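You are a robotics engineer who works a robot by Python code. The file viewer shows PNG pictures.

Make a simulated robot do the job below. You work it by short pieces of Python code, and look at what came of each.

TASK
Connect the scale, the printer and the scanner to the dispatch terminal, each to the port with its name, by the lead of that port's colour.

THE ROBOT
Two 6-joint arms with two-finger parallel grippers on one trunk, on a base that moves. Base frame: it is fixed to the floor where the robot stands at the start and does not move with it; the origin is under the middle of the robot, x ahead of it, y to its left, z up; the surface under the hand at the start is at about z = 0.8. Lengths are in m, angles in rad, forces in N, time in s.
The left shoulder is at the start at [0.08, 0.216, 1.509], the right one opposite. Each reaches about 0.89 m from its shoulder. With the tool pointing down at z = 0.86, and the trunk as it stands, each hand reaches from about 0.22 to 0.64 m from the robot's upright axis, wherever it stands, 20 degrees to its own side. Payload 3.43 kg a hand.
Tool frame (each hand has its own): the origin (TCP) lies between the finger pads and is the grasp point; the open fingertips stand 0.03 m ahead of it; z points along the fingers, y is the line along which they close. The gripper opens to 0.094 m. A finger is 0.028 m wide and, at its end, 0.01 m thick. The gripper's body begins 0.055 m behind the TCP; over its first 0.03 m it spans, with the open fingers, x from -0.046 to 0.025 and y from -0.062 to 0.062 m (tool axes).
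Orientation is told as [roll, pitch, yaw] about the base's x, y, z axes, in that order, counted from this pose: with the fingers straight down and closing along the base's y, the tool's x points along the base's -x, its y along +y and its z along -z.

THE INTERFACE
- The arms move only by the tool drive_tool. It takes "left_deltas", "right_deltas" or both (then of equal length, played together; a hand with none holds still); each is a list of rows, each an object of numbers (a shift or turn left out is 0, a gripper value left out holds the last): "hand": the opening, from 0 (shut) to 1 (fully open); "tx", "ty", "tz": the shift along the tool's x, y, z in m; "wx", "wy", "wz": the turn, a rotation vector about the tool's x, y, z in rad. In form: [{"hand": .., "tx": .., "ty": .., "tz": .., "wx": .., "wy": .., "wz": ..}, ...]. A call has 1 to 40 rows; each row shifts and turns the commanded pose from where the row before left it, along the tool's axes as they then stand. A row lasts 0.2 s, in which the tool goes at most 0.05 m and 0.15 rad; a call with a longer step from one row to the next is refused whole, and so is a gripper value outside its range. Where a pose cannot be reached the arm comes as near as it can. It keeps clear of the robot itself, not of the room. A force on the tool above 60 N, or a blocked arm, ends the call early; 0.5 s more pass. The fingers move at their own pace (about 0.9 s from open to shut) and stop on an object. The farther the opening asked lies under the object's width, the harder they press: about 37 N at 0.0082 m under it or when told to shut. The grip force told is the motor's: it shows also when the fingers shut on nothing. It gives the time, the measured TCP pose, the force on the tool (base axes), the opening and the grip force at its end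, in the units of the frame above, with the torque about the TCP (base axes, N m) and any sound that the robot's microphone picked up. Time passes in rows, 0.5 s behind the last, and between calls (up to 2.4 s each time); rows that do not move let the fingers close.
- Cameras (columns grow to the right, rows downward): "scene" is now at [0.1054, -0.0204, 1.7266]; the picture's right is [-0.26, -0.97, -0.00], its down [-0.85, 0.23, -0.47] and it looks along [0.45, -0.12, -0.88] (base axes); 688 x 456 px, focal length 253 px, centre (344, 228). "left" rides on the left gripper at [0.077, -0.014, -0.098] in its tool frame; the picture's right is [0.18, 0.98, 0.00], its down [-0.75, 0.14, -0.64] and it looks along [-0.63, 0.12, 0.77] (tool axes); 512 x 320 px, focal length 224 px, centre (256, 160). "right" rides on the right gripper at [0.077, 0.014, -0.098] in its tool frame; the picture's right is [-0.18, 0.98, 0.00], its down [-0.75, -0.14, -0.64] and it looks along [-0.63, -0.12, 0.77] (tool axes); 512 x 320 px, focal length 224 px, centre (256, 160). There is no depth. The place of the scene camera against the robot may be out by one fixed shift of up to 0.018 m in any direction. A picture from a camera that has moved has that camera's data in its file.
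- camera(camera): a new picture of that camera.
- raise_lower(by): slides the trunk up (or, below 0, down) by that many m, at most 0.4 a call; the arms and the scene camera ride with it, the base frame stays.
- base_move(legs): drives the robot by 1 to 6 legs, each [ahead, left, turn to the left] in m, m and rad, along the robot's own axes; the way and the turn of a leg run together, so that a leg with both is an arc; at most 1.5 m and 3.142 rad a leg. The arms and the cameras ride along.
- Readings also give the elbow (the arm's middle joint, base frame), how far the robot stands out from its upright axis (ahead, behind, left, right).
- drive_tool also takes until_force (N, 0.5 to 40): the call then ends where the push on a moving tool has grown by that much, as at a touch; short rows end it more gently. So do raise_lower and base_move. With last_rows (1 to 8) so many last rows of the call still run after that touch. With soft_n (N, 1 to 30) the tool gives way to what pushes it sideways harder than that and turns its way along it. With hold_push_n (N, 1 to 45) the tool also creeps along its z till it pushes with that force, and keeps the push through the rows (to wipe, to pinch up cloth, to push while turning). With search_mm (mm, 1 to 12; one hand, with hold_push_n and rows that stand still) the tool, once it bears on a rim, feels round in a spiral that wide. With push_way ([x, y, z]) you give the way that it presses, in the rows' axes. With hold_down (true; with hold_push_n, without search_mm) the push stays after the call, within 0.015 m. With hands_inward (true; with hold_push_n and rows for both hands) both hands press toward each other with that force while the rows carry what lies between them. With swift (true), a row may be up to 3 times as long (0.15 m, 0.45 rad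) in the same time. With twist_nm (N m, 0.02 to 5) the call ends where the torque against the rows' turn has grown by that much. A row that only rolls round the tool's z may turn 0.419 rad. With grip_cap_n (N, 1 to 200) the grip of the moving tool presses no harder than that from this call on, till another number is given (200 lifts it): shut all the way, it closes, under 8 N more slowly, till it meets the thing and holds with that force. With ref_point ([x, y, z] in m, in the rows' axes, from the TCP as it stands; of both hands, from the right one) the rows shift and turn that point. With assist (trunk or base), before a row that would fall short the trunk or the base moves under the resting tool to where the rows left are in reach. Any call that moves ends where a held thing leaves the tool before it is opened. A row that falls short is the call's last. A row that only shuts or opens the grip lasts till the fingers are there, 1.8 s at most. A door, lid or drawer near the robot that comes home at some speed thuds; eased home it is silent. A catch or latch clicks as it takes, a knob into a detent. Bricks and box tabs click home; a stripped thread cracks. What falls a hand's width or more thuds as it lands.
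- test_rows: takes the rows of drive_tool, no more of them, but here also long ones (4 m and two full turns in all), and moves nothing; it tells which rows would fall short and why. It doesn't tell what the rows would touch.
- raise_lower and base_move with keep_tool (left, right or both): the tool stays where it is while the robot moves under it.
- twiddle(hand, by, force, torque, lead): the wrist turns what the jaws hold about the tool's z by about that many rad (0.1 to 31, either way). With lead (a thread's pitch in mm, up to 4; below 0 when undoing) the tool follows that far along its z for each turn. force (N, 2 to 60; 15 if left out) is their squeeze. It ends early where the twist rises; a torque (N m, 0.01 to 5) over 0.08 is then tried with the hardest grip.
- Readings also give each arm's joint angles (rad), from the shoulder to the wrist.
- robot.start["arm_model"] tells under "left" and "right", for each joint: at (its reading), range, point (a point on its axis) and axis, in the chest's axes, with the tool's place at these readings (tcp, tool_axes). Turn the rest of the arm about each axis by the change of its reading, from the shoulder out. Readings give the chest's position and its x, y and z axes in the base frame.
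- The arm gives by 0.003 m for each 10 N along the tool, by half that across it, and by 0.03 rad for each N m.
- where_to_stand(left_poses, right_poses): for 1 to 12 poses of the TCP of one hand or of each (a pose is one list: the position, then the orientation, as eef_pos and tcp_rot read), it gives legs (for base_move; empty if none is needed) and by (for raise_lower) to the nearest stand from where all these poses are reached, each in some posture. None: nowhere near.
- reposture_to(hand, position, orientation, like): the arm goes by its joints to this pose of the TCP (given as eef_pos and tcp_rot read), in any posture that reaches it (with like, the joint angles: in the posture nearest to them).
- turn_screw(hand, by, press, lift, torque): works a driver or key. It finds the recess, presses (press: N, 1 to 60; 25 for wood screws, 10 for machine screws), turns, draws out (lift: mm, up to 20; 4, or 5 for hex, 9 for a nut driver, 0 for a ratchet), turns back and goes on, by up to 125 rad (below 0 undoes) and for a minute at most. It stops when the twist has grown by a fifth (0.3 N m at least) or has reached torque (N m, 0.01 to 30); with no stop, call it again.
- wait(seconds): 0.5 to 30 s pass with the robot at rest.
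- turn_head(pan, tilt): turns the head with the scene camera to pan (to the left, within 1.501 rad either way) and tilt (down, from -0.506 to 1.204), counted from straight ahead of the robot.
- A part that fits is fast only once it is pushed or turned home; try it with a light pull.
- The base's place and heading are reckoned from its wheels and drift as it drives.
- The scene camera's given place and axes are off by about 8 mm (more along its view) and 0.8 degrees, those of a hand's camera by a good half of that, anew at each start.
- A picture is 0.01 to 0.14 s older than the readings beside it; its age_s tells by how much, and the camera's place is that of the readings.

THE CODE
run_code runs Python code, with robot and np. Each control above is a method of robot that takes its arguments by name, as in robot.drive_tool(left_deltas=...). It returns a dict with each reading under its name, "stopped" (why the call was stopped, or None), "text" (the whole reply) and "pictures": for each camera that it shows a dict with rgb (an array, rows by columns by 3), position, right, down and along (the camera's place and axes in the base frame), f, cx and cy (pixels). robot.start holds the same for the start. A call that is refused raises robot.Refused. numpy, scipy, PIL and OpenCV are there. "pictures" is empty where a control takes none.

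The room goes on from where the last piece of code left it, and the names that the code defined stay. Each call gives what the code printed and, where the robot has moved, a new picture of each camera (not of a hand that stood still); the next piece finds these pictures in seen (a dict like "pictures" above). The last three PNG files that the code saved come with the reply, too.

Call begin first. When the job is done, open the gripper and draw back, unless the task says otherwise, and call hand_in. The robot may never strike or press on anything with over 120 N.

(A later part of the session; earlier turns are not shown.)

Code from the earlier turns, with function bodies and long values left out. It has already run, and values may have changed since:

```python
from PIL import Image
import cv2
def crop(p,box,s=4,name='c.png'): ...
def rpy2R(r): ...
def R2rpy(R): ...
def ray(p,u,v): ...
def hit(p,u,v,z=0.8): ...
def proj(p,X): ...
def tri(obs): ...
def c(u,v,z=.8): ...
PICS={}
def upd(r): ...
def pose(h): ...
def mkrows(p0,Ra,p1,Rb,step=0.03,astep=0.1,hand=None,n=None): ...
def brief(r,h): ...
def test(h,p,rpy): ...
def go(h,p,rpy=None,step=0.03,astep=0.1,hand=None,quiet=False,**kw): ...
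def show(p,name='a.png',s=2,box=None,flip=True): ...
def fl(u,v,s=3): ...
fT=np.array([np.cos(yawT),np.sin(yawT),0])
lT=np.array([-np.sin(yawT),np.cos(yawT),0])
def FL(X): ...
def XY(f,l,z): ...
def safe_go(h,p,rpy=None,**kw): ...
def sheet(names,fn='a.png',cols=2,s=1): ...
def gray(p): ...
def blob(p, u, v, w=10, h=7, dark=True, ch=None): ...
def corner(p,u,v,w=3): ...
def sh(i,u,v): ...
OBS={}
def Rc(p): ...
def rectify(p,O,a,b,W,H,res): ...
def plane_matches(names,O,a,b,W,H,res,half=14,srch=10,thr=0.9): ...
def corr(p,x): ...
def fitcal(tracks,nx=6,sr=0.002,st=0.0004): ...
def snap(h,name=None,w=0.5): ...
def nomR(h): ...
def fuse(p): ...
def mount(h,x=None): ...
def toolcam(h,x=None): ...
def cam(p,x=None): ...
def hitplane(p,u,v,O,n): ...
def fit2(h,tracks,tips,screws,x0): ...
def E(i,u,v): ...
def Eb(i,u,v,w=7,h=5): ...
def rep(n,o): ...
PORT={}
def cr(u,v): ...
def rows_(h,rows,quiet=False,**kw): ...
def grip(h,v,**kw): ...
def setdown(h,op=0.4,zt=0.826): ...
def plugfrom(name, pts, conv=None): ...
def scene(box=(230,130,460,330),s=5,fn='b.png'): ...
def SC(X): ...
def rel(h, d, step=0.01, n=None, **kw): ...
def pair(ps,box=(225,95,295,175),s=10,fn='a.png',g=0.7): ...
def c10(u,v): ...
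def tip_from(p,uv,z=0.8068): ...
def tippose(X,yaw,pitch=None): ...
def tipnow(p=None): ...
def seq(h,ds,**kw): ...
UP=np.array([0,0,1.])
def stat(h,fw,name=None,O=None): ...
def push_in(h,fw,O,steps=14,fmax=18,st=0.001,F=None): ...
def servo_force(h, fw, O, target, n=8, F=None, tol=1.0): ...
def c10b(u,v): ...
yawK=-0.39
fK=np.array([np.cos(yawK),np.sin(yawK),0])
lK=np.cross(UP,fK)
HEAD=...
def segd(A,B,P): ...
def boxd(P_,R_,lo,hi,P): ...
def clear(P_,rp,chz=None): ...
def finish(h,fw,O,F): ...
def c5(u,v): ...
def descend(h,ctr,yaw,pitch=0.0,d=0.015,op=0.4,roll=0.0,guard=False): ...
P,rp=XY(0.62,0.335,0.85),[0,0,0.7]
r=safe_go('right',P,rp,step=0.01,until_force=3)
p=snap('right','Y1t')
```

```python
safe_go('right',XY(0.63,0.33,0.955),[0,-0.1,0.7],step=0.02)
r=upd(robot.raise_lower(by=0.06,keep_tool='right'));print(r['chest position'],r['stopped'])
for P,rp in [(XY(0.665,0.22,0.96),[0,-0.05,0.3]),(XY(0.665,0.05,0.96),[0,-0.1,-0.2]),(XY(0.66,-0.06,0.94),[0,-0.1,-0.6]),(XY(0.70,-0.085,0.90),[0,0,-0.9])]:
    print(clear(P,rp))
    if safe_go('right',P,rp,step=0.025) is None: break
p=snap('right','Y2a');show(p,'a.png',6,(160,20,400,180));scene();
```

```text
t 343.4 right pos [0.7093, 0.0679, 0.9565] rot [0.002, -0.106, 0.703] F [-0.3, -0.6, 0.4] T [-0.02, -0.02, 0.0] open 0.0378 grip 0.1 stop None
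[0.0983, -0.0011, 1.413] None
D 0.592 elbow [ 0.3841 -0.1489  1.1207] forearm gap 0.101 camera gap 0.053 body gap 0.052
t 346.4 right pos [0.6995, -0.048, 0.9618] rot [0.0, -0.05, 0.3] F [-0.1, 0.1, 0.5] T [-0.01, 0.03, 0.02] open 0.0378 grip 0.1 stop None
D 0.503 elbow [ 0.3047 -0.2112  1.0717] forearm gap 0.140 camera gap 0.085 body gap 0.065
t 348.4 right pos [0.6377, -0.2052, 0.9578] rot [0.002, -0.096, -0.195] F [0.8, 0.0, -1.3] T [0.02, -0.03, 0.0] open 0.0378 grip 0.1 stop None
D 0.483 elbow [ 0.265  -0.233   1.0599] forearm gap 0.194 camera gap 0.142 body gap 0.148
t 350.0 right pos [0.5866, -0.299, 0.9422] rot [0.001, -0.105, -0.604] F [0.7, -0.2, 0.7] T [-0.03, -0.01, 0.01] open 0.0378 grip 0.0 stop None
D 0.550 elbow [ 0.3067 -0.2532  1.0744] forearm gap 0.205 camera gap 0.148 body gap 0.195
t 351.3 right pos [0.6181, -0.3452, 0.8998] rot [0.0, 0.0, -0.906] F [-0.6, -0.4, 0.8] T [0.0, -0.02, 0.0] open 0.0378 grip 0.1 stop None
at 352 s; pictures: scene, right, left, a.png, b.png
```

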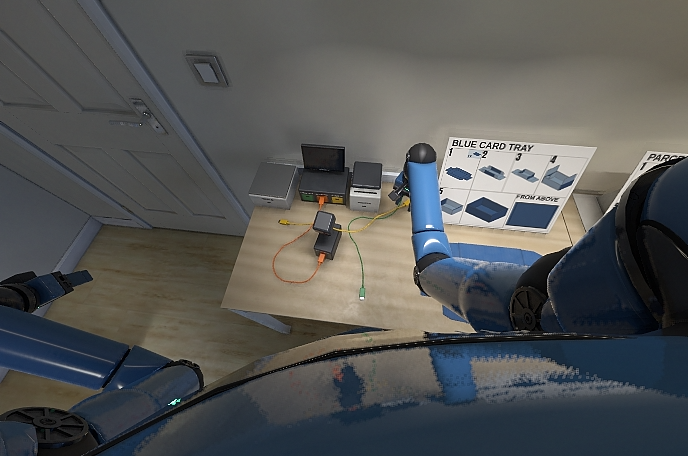

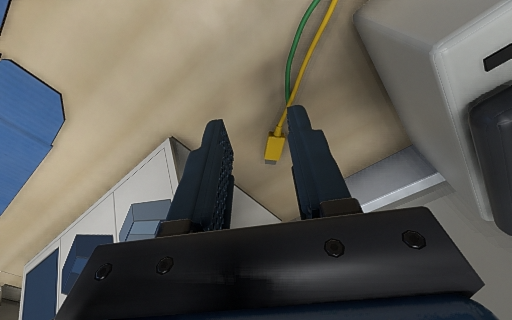

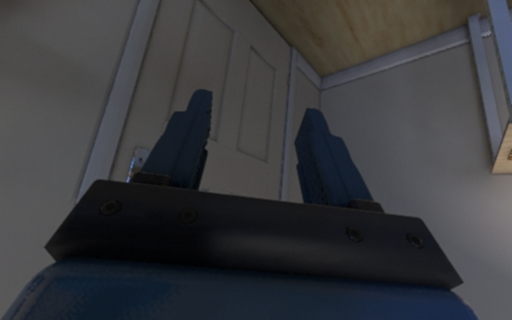

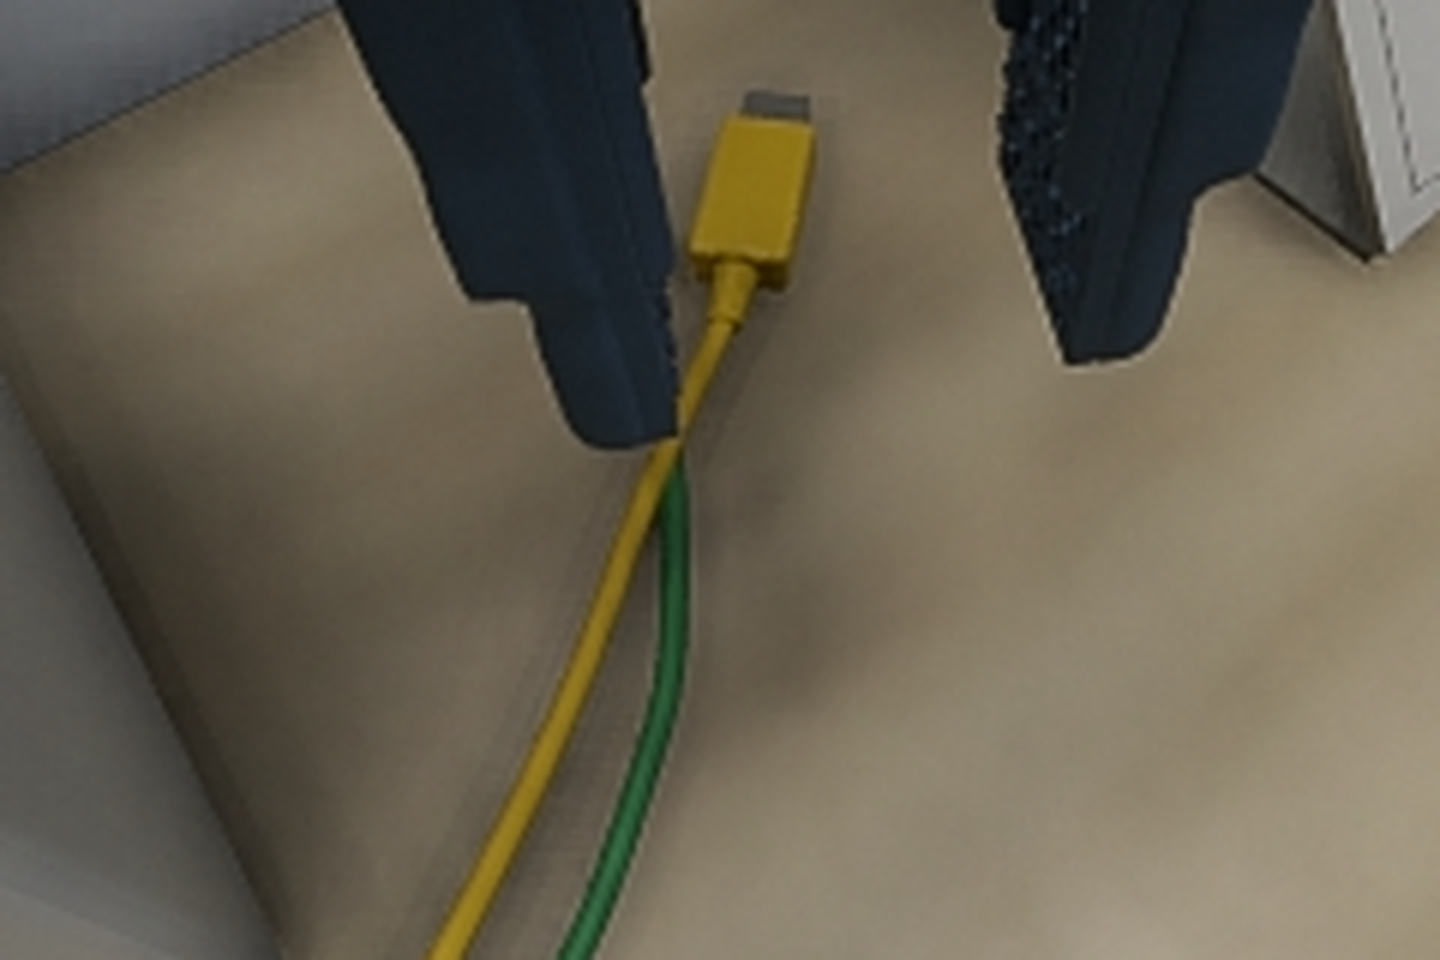

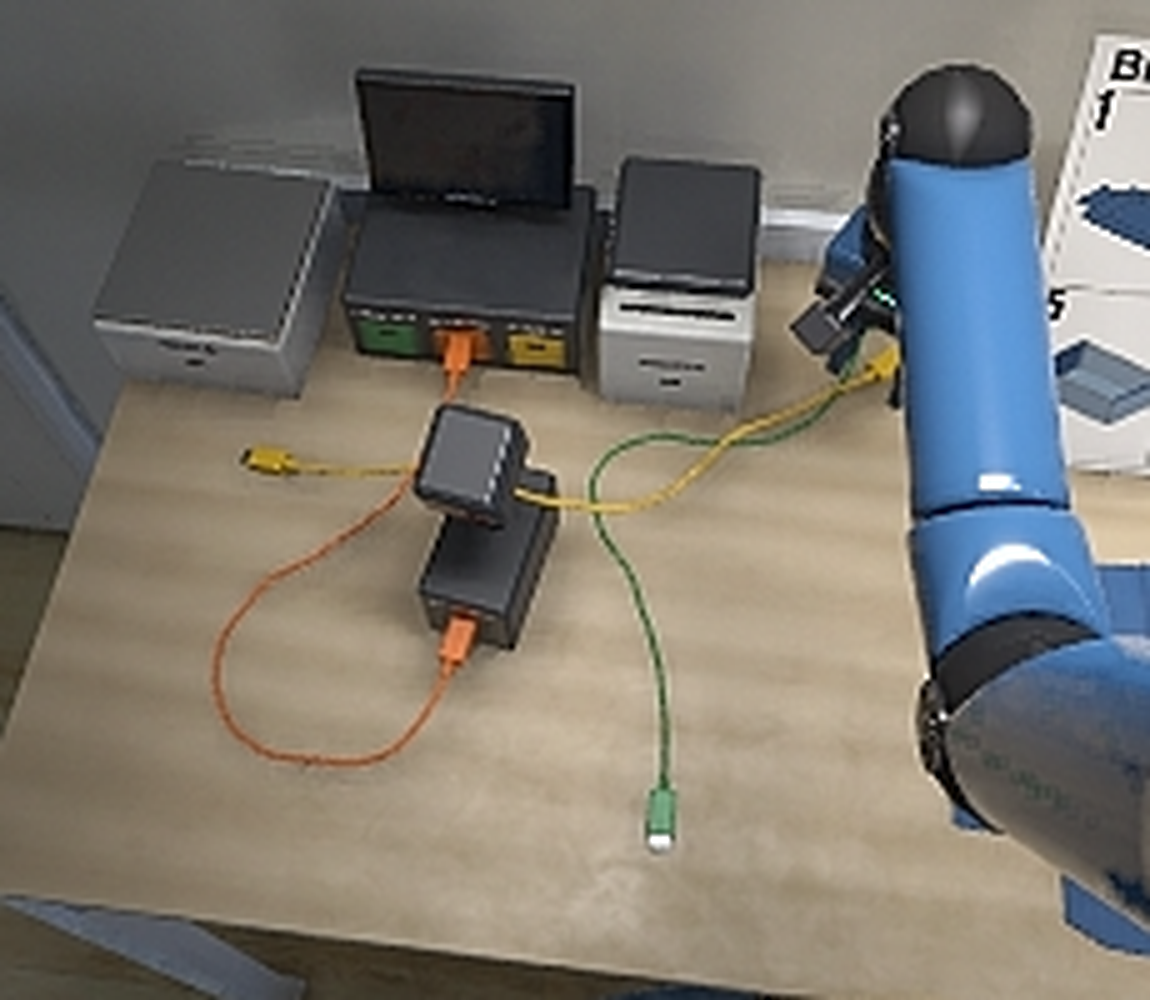

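```python
ctr,yaw=plugfrom('Y2a',[(729,118),(816,126),(692,250),(788,258)])
q=cam(PICS['Y2a']);s0=hit(q,*cr(1385,252),0.802);print('sign corner',FL(s0))
# sign's left edge: along its face plane, seen in the earlier pictures
nS=np.cross(tri([(cam(p),u,v) for p,u,v in OBS['b6b']])[0]-s0,tri([(cam(p),u,v) for p,u,v in OBS['b6t']])[0]-s0);nS/=np.linalg.norm(nS)
e1=hitplane(cam(PICS['C3']),*sh(3,1437,500),s0,nS);e2=hitplane(cam(PICS['C0']),*sh(0,446,135),s0,nS);print(FL(e1),FL(e2))
dS=(e1-s0)/np.linalg.norm(e1-s0)
SIGN=np.array([s0+dS*t-lT*w for t in np.linspace(0,0.30,31) for w in (0,0.02,0.04,0.06)])
PRN=np.array([XY(f,l,z) for f in np.linspace(0.703,0.86,17) for l in np.linspace(-0.002,0.108,12) for z in (0.85,0.899)]+[XY(f,l,0.92) for f in np.linspace(0.725,0.86,15) for l in np.linspace(0.002,0.104,12)])
def gaps(P_,rp,pts):
    R_=rpy2R(rp)
    return np.round([boxd(P_,R_,[0.03,-0.008,-0.14],[0.105,0.045,-0.095],pts),boxd(P_,R_,[-0.03,-0.048,-0.11],[0.03,0.048,-0.055],pts),boxd(P_,R_,[-0.046,-0.025,-0.11],[0.0,0.025,-0.055],pts),boxd(P_,R_,[-0.04,-0.04,-0.245],[0.04,0.04,-0.11],pts),boxd(P_,R_,[-0.016,-0.035,-0.055],[0.016,0.035,0.03],pts)],3)
fw=np.array([np.cos(yaw),np.sin(yaw),0]);T=ctr-0.008*fw+0.002*fw;T[2]=0.831
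print('camera, body, module, wrist, fingers');print('sign',gaps(T,[0,0.08,yaw],SIGN),'printer',gaps(T,[0,0.08,yaw],PRN))
```

```text
ctr [ 0.6613 -0.392   0.809 ] [ 0.7601 -0.1149  0.809 ] yaw -1.2421162613828773 len 0.028368419659315153 wid 0.015591239208501653 0.01587549637419356
sign corner [ 0.6835 -0.1892  0.802 ]
[ 0.7834 -0.1948  0.9948] [ 0.7689 -0.1845  0.9666]
camera, body, module, wrist, fingers
sign [0.095 0.023 0.031 0.019 0.046] printer [0.017 0.058 0.096 0.067 0.074]
at 352 s; pictures: none, as the robot has not moved
```

```python
T=ctr+0.004*fw;T[2]=0.8352
print(gaps(T,[0,0,yaw],SIGN))
safe_go('right',T+0.035*UP,[0,0,yaw],step=0.012,hand=0.3)
go('right',T+0.006*UP,[0,0,yaw],step=0.005,until_force=2.5)
go('right',T,[0,0,yaw],step=0.0012,until_force=2)
p=snap('right','Y2b');show(p,'a.png',6,(160,60,400,220));print(fuse(p)[0])
```

```text
[0.093 0.021 0.028 0.019 0.042]
t 353.8 right pos [0.6587, -0.3942, 0.8701] rot [-0.004, -0.003, -1.236] F [-0.3, 0.1, 0.3] T [0.01, 0.01, 0.01] open 0.0278 grip 0.0 stop None
t 355.5 right pos [0.6635, -0.3963, 0.8417] rot [0.0, 0.002, -1.245] F [0.0, -0.4, 0.4] T [0.0, 0.0, -0.02] open 0.0278 grip 0.1 stop None
t 357.0 right pos [0.6641, -0.3952, 0.8346] rot [-0.001, 0.003, -1.245] F [-0.1, 0.4, 0.5] T [0.01, 0.01, 0.01] open 0.0278 grip 0.0 stop None
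[ 0.6642 -0.3949  0.8351]
at 358 s; pictures: scene, right, a.png
```

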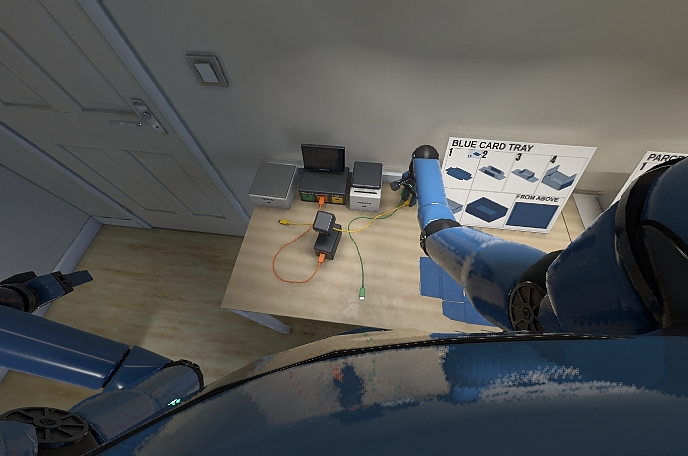

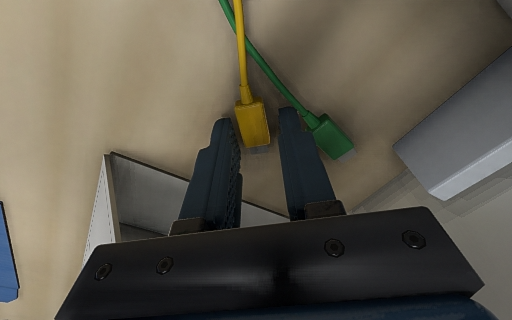

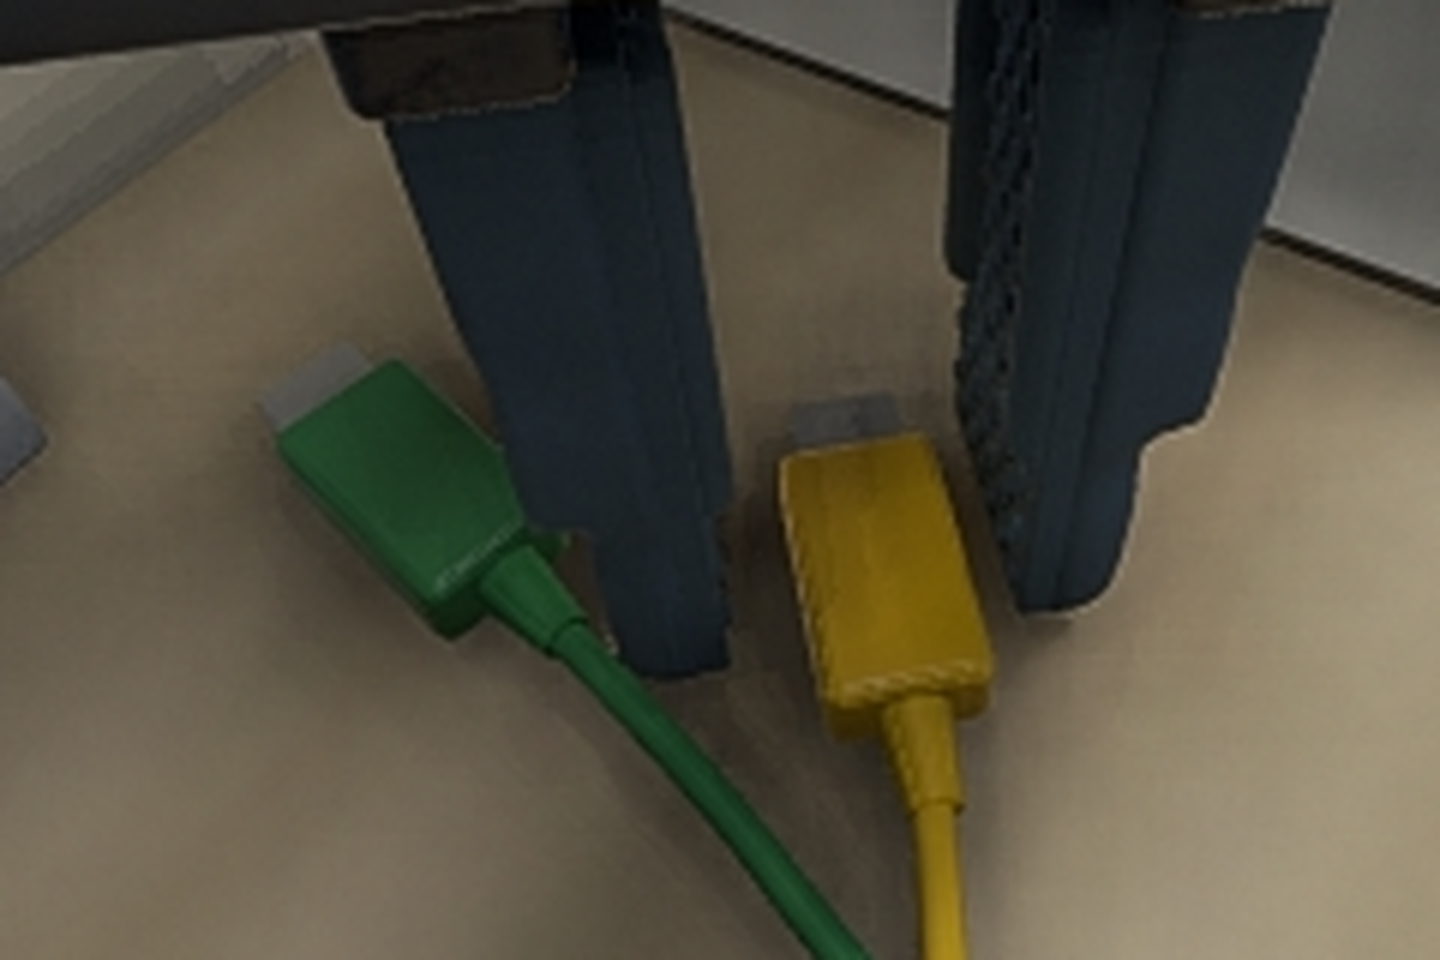

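```python
rel('right',-0.002*UP,step=0.001,until_force=2)
grip('right',0.0,grip_cap_n=25)
rel('right',0.03*UP,step=0.01)
safe_go('right',XY(0.65,-0.115,0.862),[0,0,-1.5],step=0.012)
setdown('right',0.4)
rel('right',0.015*lT,quiet=True)
p=snap('right','Y2c');show(p,'a.png',6,(160,20,400,180));scene();
```

```text
t 358.2 right pos [0.6631, -0.3946, 0.8335] rot [0.0, 0.006, -1.247] F [0.3, 0.1, -0.8] T [0.0, 0.01, -0.03] open 0.0278 grip 0.1 stop None
t 359.5 right pos [0.6634, -0.3946, 0.8338] rot [0.005, -0.001, -1.245] F [0.7, 0.3, 1.1] T [0.05, 0.0, 0.0] open 0.0157 grip 21.9 stop None
t 360.5 right pos [0.6635, -0.3951, 0.864] rot [0.006, 0.0, -1.247] F [0.5, -0.3, 0.0] T [-0.01, -0.01, 0.01] open 0.0157 grip 21.6 stop None
t 362.9 right pos [0.5578, -0.3489, 0.8634] rot [0.0, -0.001, -1.496] F [0.4, -0.4, 0.6] T [-0.04, 0.01, 0.0] open 0.0157 grip 21.6 stop None
t 365.1 right pos [0.5583, -0.349, 0.8343] rot [-0.001, 0.001, -1.493] F [0.4, 0.7, 0.0] T [0.03, -0.01, 0.01] open 0.0157 grip 21.9 stop stopped in row 3 (right hand): the force on the tool changed by as much as was asked; the commanded pose now lies on the row's line, as far along as the tool got
t 366.5 right pos [0.558, -0.3519, 0.8347] rot [-0.001, 0.001, -1.493] F [0.3, 1.0, -0.2] T [-0.02, 0.01, 0.02] open 0.0381 grip 0.1 stop None
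t 367.5 right pos [0.5577, -0.3516, 0.8727] rot [-0.001, 0.001, -1.493] F [-0.4, 0.2, -0.8] T [0.0, 0.03, -0.01] open 0.0381 grip 0.0 stop None
at 369 s; pictures: scene, right, a.png, b.png
```

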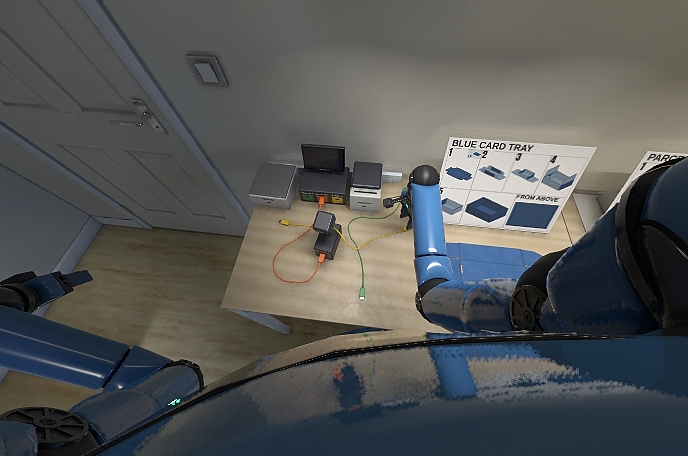

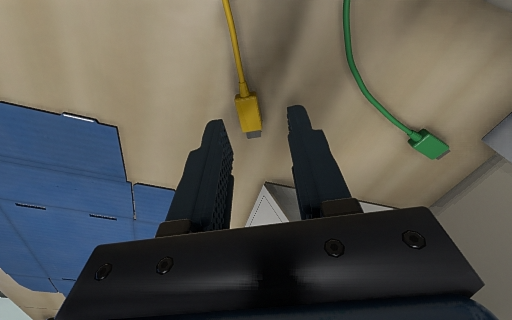

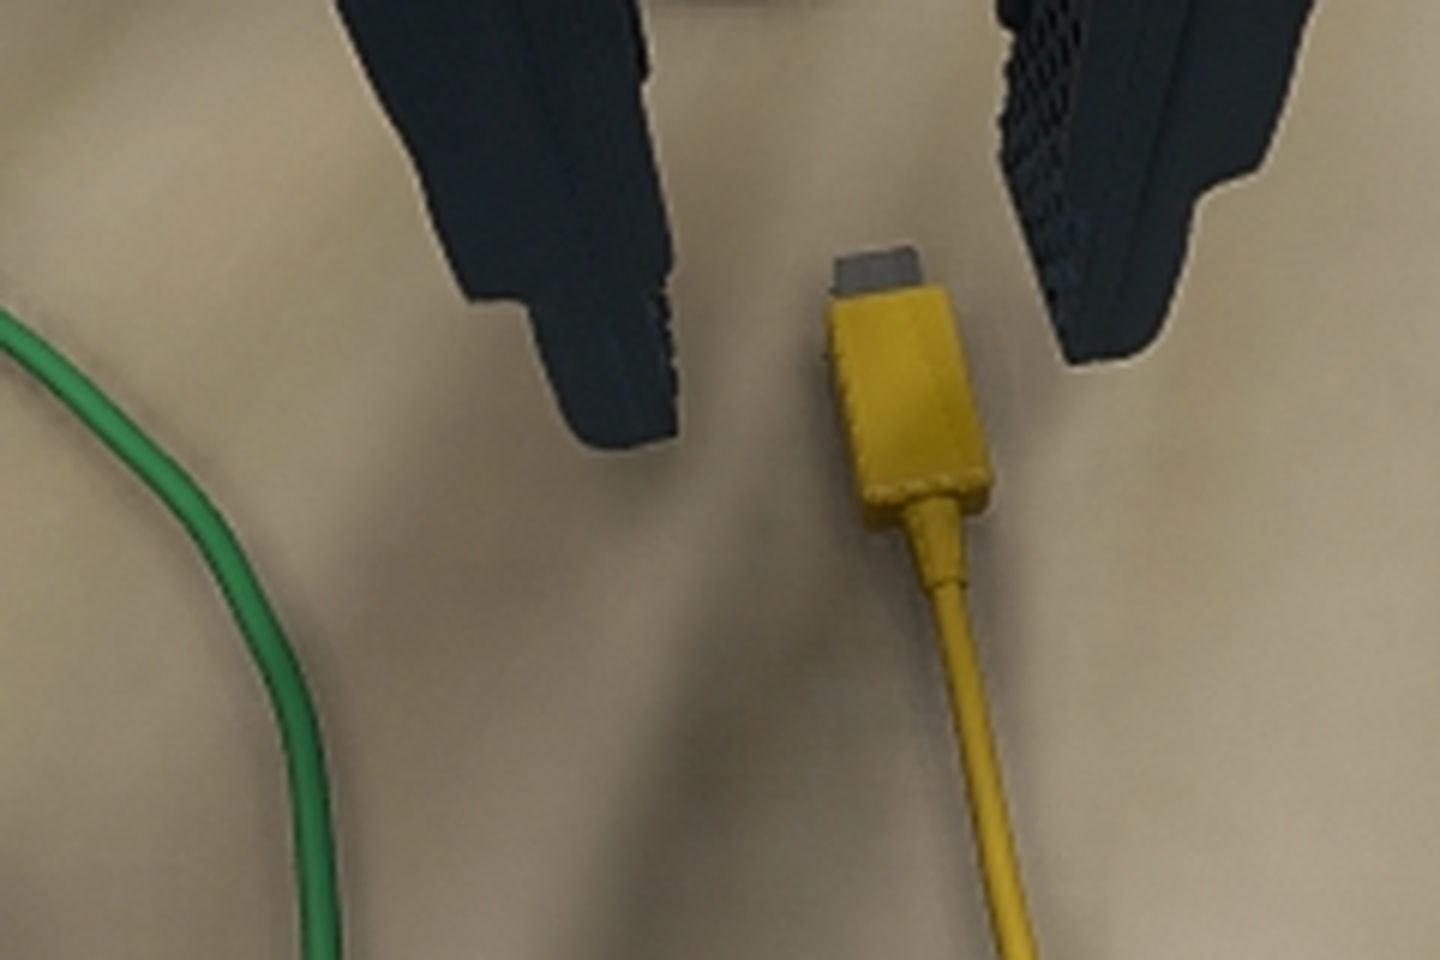

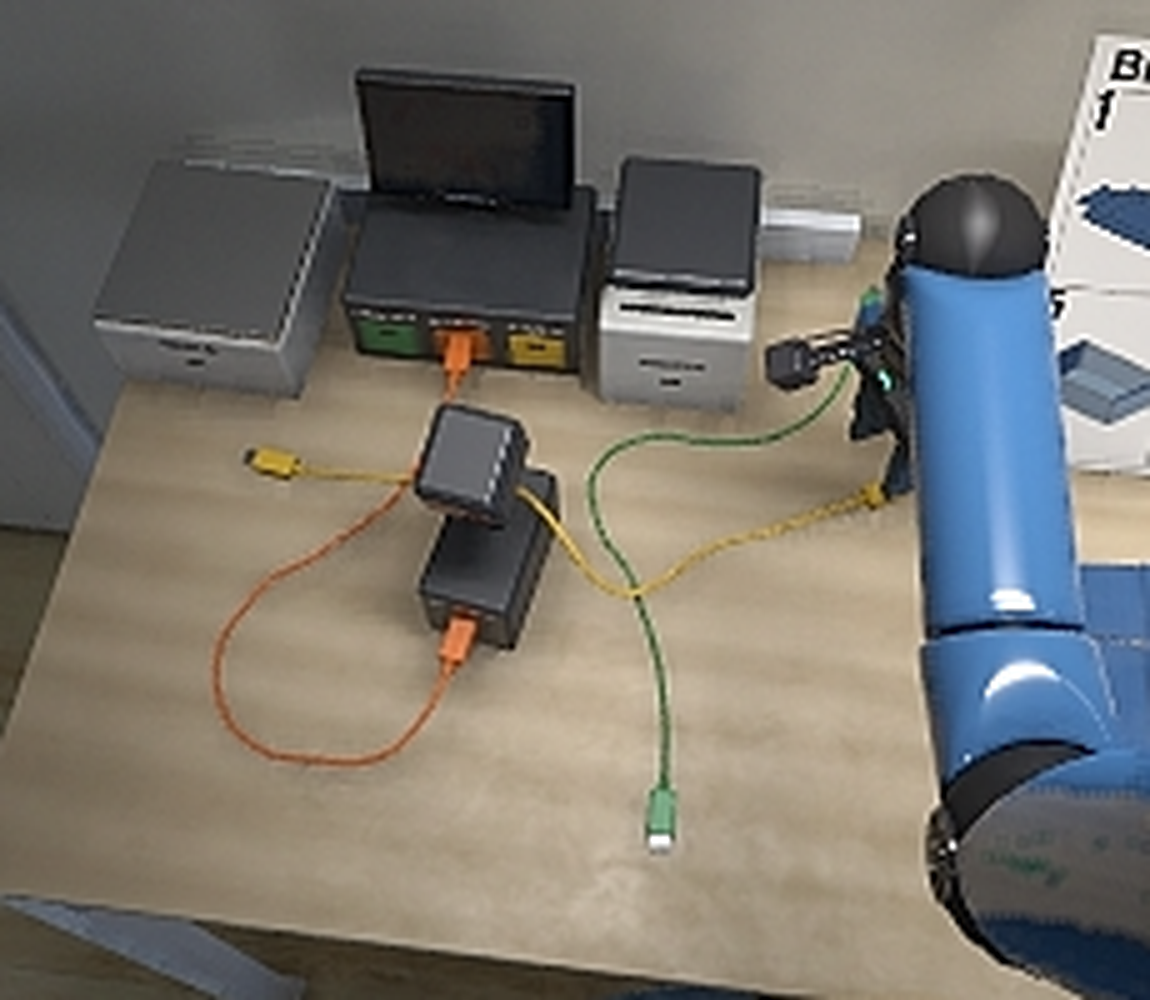

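```python
def gridimg(p,O,a,b,W,H,res,lab0,lab1,sg=(1,1),step=0.01,g=0.6):
    im,_,_=rectify(p,O,a,b,W,H,res);im=(255*(im/255.)**g).astype(np.uint8).copy();n=int(round(step/res))
    for k in range(0,W,n):
        cv2.line(im,(k,0),(k,H-1),(255,255,0),1);cv2.putText(im,'%.2f'%(lab0+sg[0]*k*res),(k+2,12),0,0.4,(255,0,0),1)
    for k in range(0,H,n):
        cv2.line(im,(0,k),(W-1,k),(255,255,0),1);cv2.putText(im,'%.2f'%(lab1+sg[1]*k*res),(2,k-3),0,0.4,(255,0,0),1)
    return im
A=gridimg(cam(PICS['E3']),XY(0.722,0.14,0.94),-lT,-UP,750,400,0.0002,0.14,0.94,(-1,-1))
B=gridimg(cam(PICS['E1']),XY(0.68,0.003,0.94),fT,-UP,750,400,0.0002,0.68,0.94,(1,-1))
C=gridimg(cam(PICS['OT4']),XY(0.68,0.103,0.94),fT,-UP,750,400,0.0002,0.68,0.94,(1,-1))
D=gridimg(cam(PICS['OT4']),XY(0.76,0.14,0.915),-lT,-fT,750,400,0.0002,0.14,0.76,(-1,-1))
Image.fromarray(np.vstack([np.hstack([A,B]),np.hstack([C,D])])).save('a.png')
```

```text
at 369 s; pictures: a.png
```

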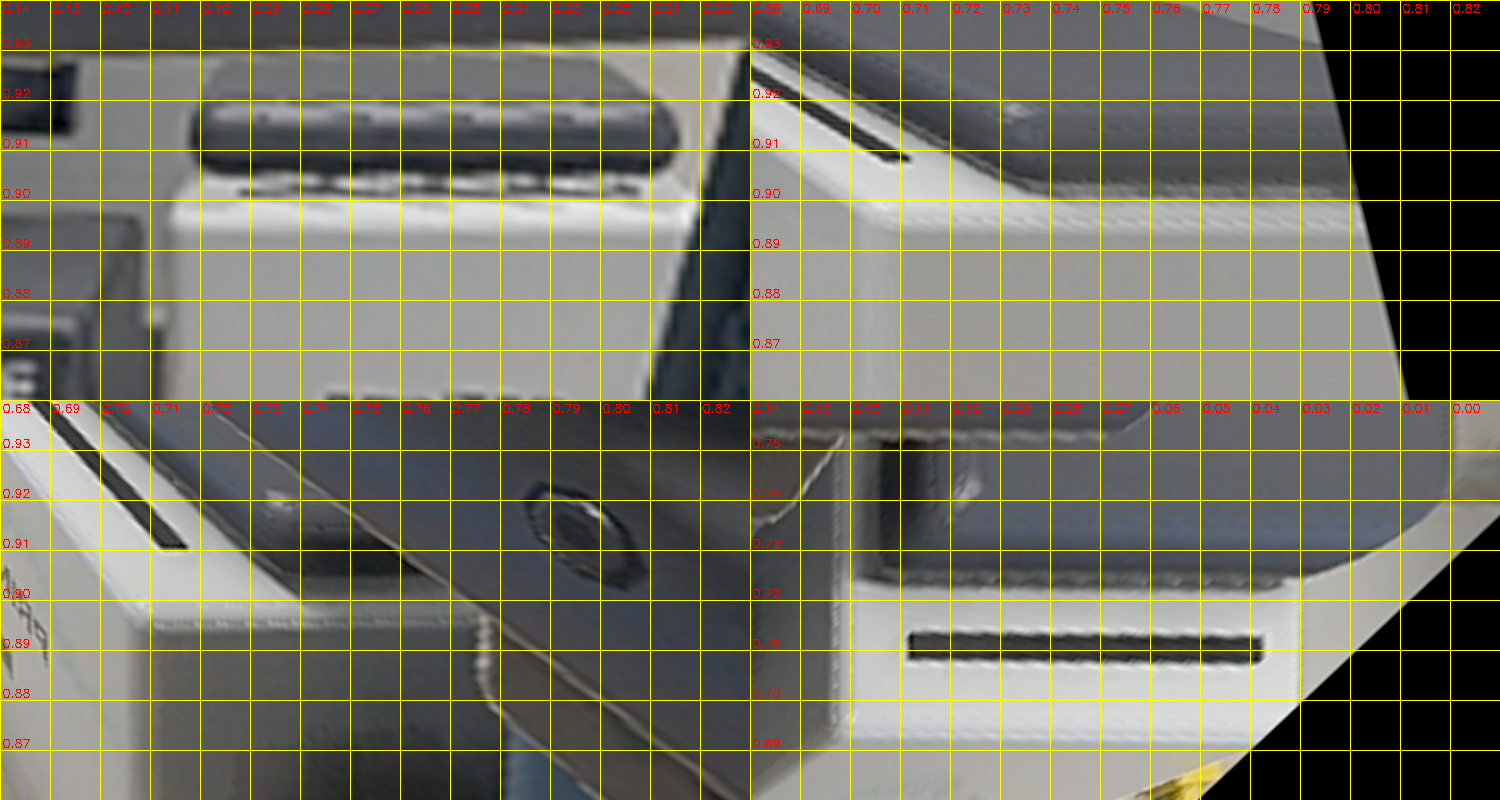

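```python
PRN=np.array([XY(f,l,z) for f in np.linspace(0.703,0.86,33) for l in np.linspace(-0.002,0.105,12) for z in (0.85,0.87,0.899)]+[XY(f,l,0.919) for f in np.linspace(0.73,0.86,27) for l in np.linspace(0.003,0.101,12)])
ctr,yaw=plugfrom('Y2c',[(829,299),(946,285),(862,497),(992,478)])
T=descend('right',ctr,yaw,pitch=0.10,d=0.0235)
p=snap('right','Y2d');show(p,'b.png',6,(160,60,400,220))
```

```text
ctr [ 0.5571 -0.3457  0.809 ] [ 0.6461 -0.1112  0.809 ] yaw -1.5280212367836423 len 0.028763748030596087 wid 0.016177516162143857 0.016267981514025157
t 372.5 right pos [0.5546, -0.3382, 0.8312] rot [-0.001, 0.099, -1.526] F [-0.4, -0.4, 1.5] T [0.0, -0.02, 0.02] open 0.0381 grip 0.1 stop stopped in row 8 (right hand): the force on the tool changed by as much as was asked; the commanded pose now lies on the row's line, as far along as the tool got
target [ 0.5568 -0.3399  0.8312]
at 373 s; pictures: scene, right, b.png
```

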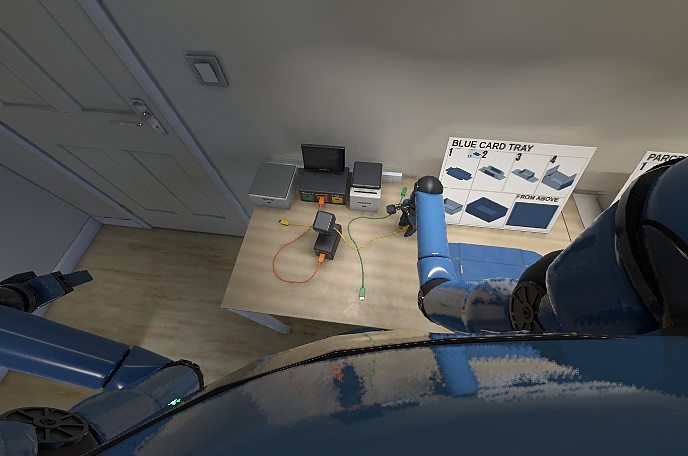

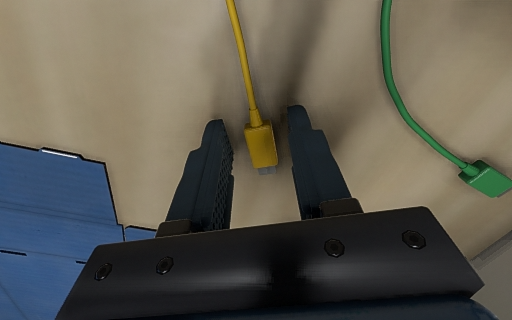

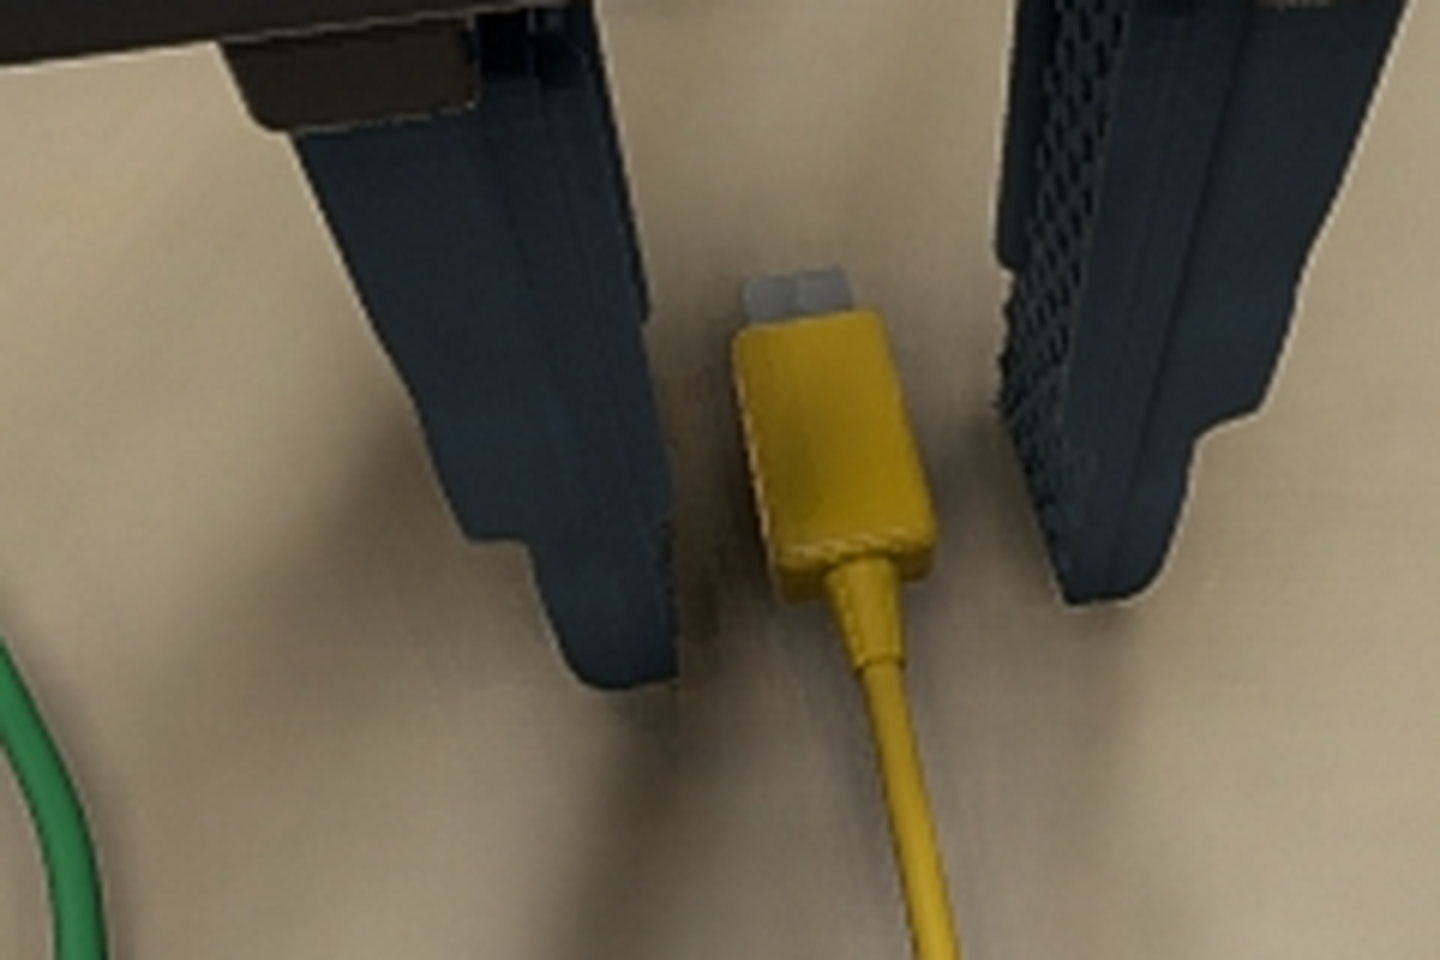

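```python
rel('right',[0,0,0.0006],quiet=True)
grip('right',0.0,grip_cap_n=200)
pa=snap('right','Y2e')
rel('right',[0,0,0.05])
pb=snap('right','Y2f')
pair([pa,pb],box=(225,105,295,185))
```

```text
t 374.4 right pos [0.5571, -0.3385, 0.8315] rot [-0.001, 0.099, -1.526] F [0.4, 1.3, -0.3] T [-0.01, -0.04, 0.01] open 0.0156 grip 36.7 stop None
t 376.4 right pos [0.5557, -0.3398, 0.8818] rot [-0.003, 0.099, -1.526] F [-0.4, -0.6, 0.1] T [0.0, 0.02, -0.01] open 0.0156 grip 37.0 stop None
at 377 s; pictures: scene, right, a.png
```

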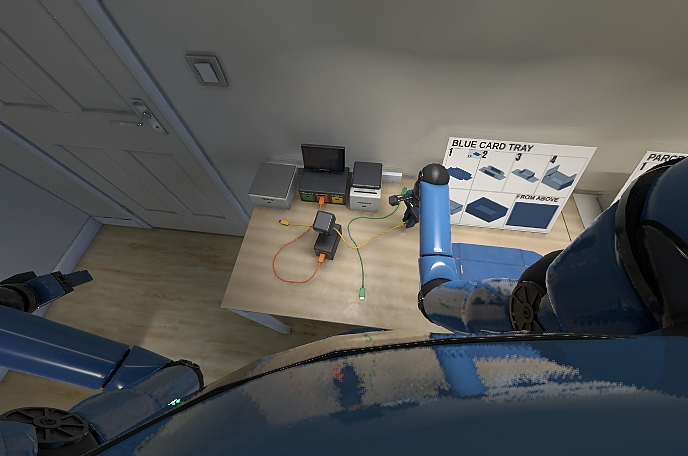

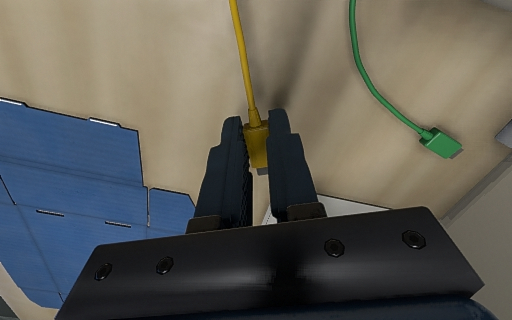

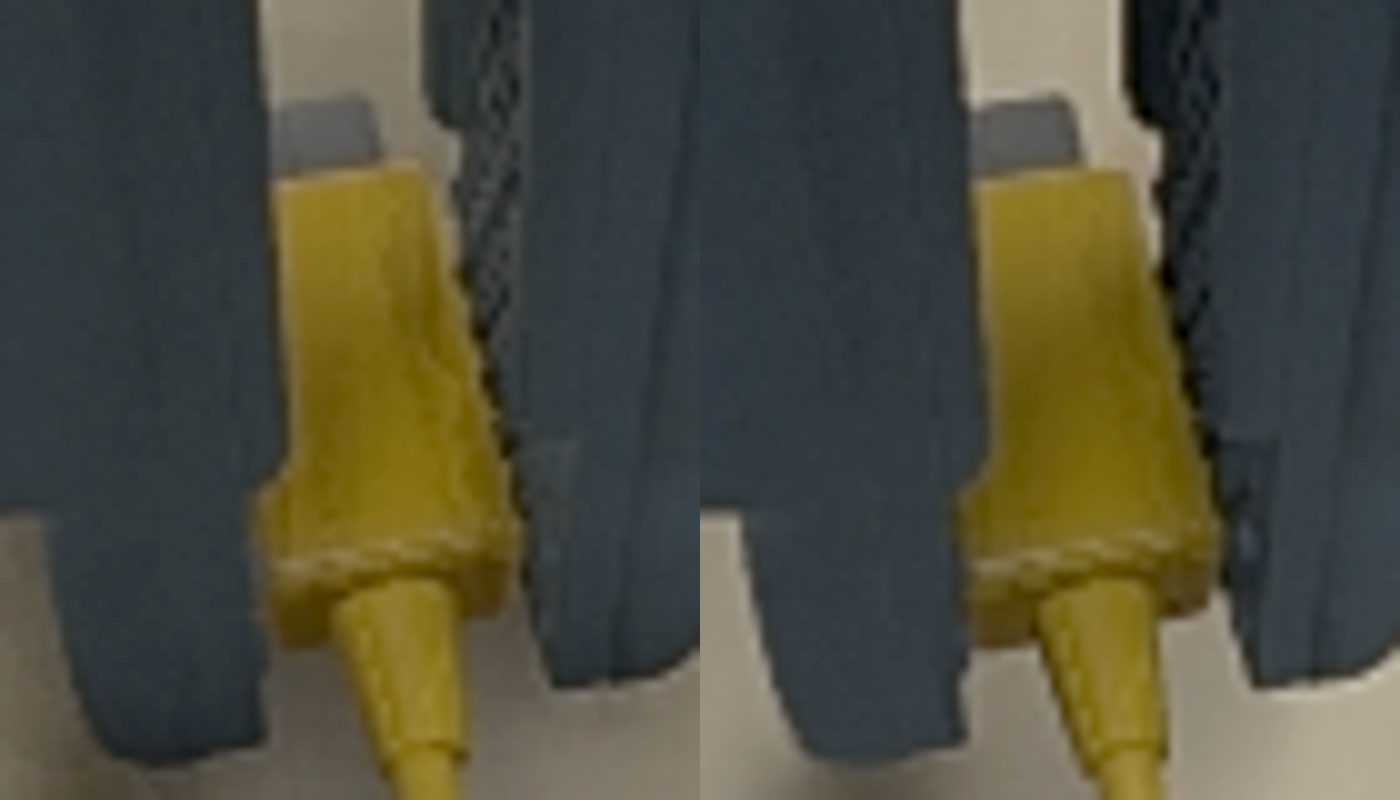

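```python
TIP=tip_from(PICS['Y2e'],c10b(282,103));PITCH=0.10
PORT['yellow2']=PORT['yellow']+0.0012*fK-0.0022*UP+0.0003*lK
W=[(XY(0.63,-0.04,0.90),[0,0,-0.7]),(XY(0.655,0.06,0.93),[0,0,-0.1]),(XY(0.675,0.15,0.93),[0,0.03,-0.2]),tippose(PORT['yellow2']-0.009*fK+0.035*UP,yawK),tippose(PORT['yellow2']-0.007*fK-0.0035*UP,yawK)]
for P,rp in W+[tippose(PORT['yellow2']+0.01*fK,yawK)]: print(FL(P),clear(P,rp),'\n     head',gaps(P,rp,HEAD),'printer',gaps(P,rp,PRN))
```

```text
tip in tool [-0.0324  0.      0.024 ] rpy [-0.0006  0.0981 -1.526 ]
[ 0.63 -0.04  0.9 ] D 0.501 elbow [ 0.2518 -0.2274  1.0567] forearm gap 0.165 camera gap 0.115 body gap 0.120 
     head [0.106 0.126 0.162 0.133 0.145] printer [0.13  0.063 0.066 0.105 0.048]
[0.655 0.06  0.93 ] D 0.531 elbow [ 0.3118 -0.2088  1.0746] forearm gap 0.117 camera gap 0.069 body gap 0.048 
     head [0.061 0.053 0.087 0.075 0.067] printer [0.146 0.074 0.07  0.124 0.023]
[0.675 0.15  0.93 ] D 0.590 elbow [ 0.3713 -0.1784  1.1069] forearm gap 0.089 camera gap 0.032 body gap 0.048 
     head [0.032 0.052 0.084 0.068 0.062] printer [0.138 0.067 0.073 0.121 0.015]
[0.6877 0.1545 0.901 ] D 0.626 elbow [ 0.3957 -0.1786  1.1238] forearm gap 0.080 camera gap 0.016 body gap 0.067 
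     head [0.016 0.072 0.102 0.08  0.086] printer [0.111 0.035 0.043 0.088 0.014]
[0.6897 0.1545 0.8625] D 0.647 elbow [ 0.403  -0.1777  1.1295] forearm gap 0.061 camera gap 0.006 body gap 0.073 
     head [0.006 0.078 0.108 0.071 0.098] printer [0.081 0.007 0.028 0.051 0.014]
[0.7067 0.1544 0.866 ] D 0.657 elbow [ 0.4202 -0.1788  1.1439] forearm gap 0.074 camera gap 0.022 body gap 0.089 
     head [0.022 0.094 0.124 0.088 0.112] printer [0.077 0.005 0.028 0.054 0.014]
at 377 s; pictures: none, as the robot has not moved
```

```python
ok=True
for i,(P,rp) in enumerate(W):
    r=safe_go('right',P,rp,step=0.012 if i<2 else 0.005,**({'until_force':2.5} if i>=2 else {}))
    if r is None or r['stopped']: ok=False;break
p,F=stat('right',fK,'YT0',PORT['yellow2']);scene();
if ok:
    r=rel('right',fK*0.012,step=0.001,until_force=2)
    p,F=stat('right',fK,'YT1',PORT['yellow2'])
    pair([PICS['Y2f'],p],box=(245,155,280,195),s=20,g=0.5)
```

```text
t 379.0 right pos [0.5684, -0.2723, 0.8999] rot [0.003, -0.008, -0.701] F [0.0, 0.2, 0.0] T [0.04, -0.01, -0.03] open 0.0156 grip 36.7 stop None
t 381.3 right pos [0.6313, -0.1914, 0.9294] rot [0.004, 0.002, -0.101] F [0.2, -0.2, -0.6] T [0.03, 0.0, 0.01] open 0.0156 grip 37.4 stop None
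t 385.6 right pos [0.6805, -0.1149, 0.9309] rot [-0.003, 0.025, -0.197] F [0.7, -0.1, 0.1] T [0.04, -0.01, 0.0] open 0.0156 grip 36.9 stop None
t 387.3 right pos [0.6946, -0.1153, 0.9013] rot [0.001, 0.102, -0.389] F [0.4, 0.4, -0.4] T [0.03, 0.01, 0.03] open 0.0156 grip 37.4 stop None
t 389.5 right pos [0.6981, -0.1156, 0.862] rot [0.0, 0.1, -0.389] F [-0.1, 0.0, -0.2] T [-0.01, 0.02, 0.0] open 0.0156 grip 37.2 stop None
tip (in,left,up) mm [-6.4  1.  -4.1] F (fw,left,up) [-0.2 -0.  -0.1] T [0.0, -0.01, 0.02] | other [-0.04, 0.24, -0.23]
t 392.6 right pos [0.7048, -0.1169, 0.8615] rot [0.001, 0.103, -0.396] F [-2.0, 0.3, -0.2] T [0.0, -0.01, 0.0] open 0.0156 grip 37.1 stop stopped in row 10 (right hand): the force on the tool changed by as much as was asked; the commanded pose now lies on the row's line, as far along as the tool got
tip (in,left,up) mm [-0.1  1.6 -3.8] F (fw,left,up) [-0.6 -0.2  0. ] T [0.0, 0.02, 0.01] | other [-0.15, 0.4, 0.05]
at 393 s; pictures: scene, right, b.png, a.png
```

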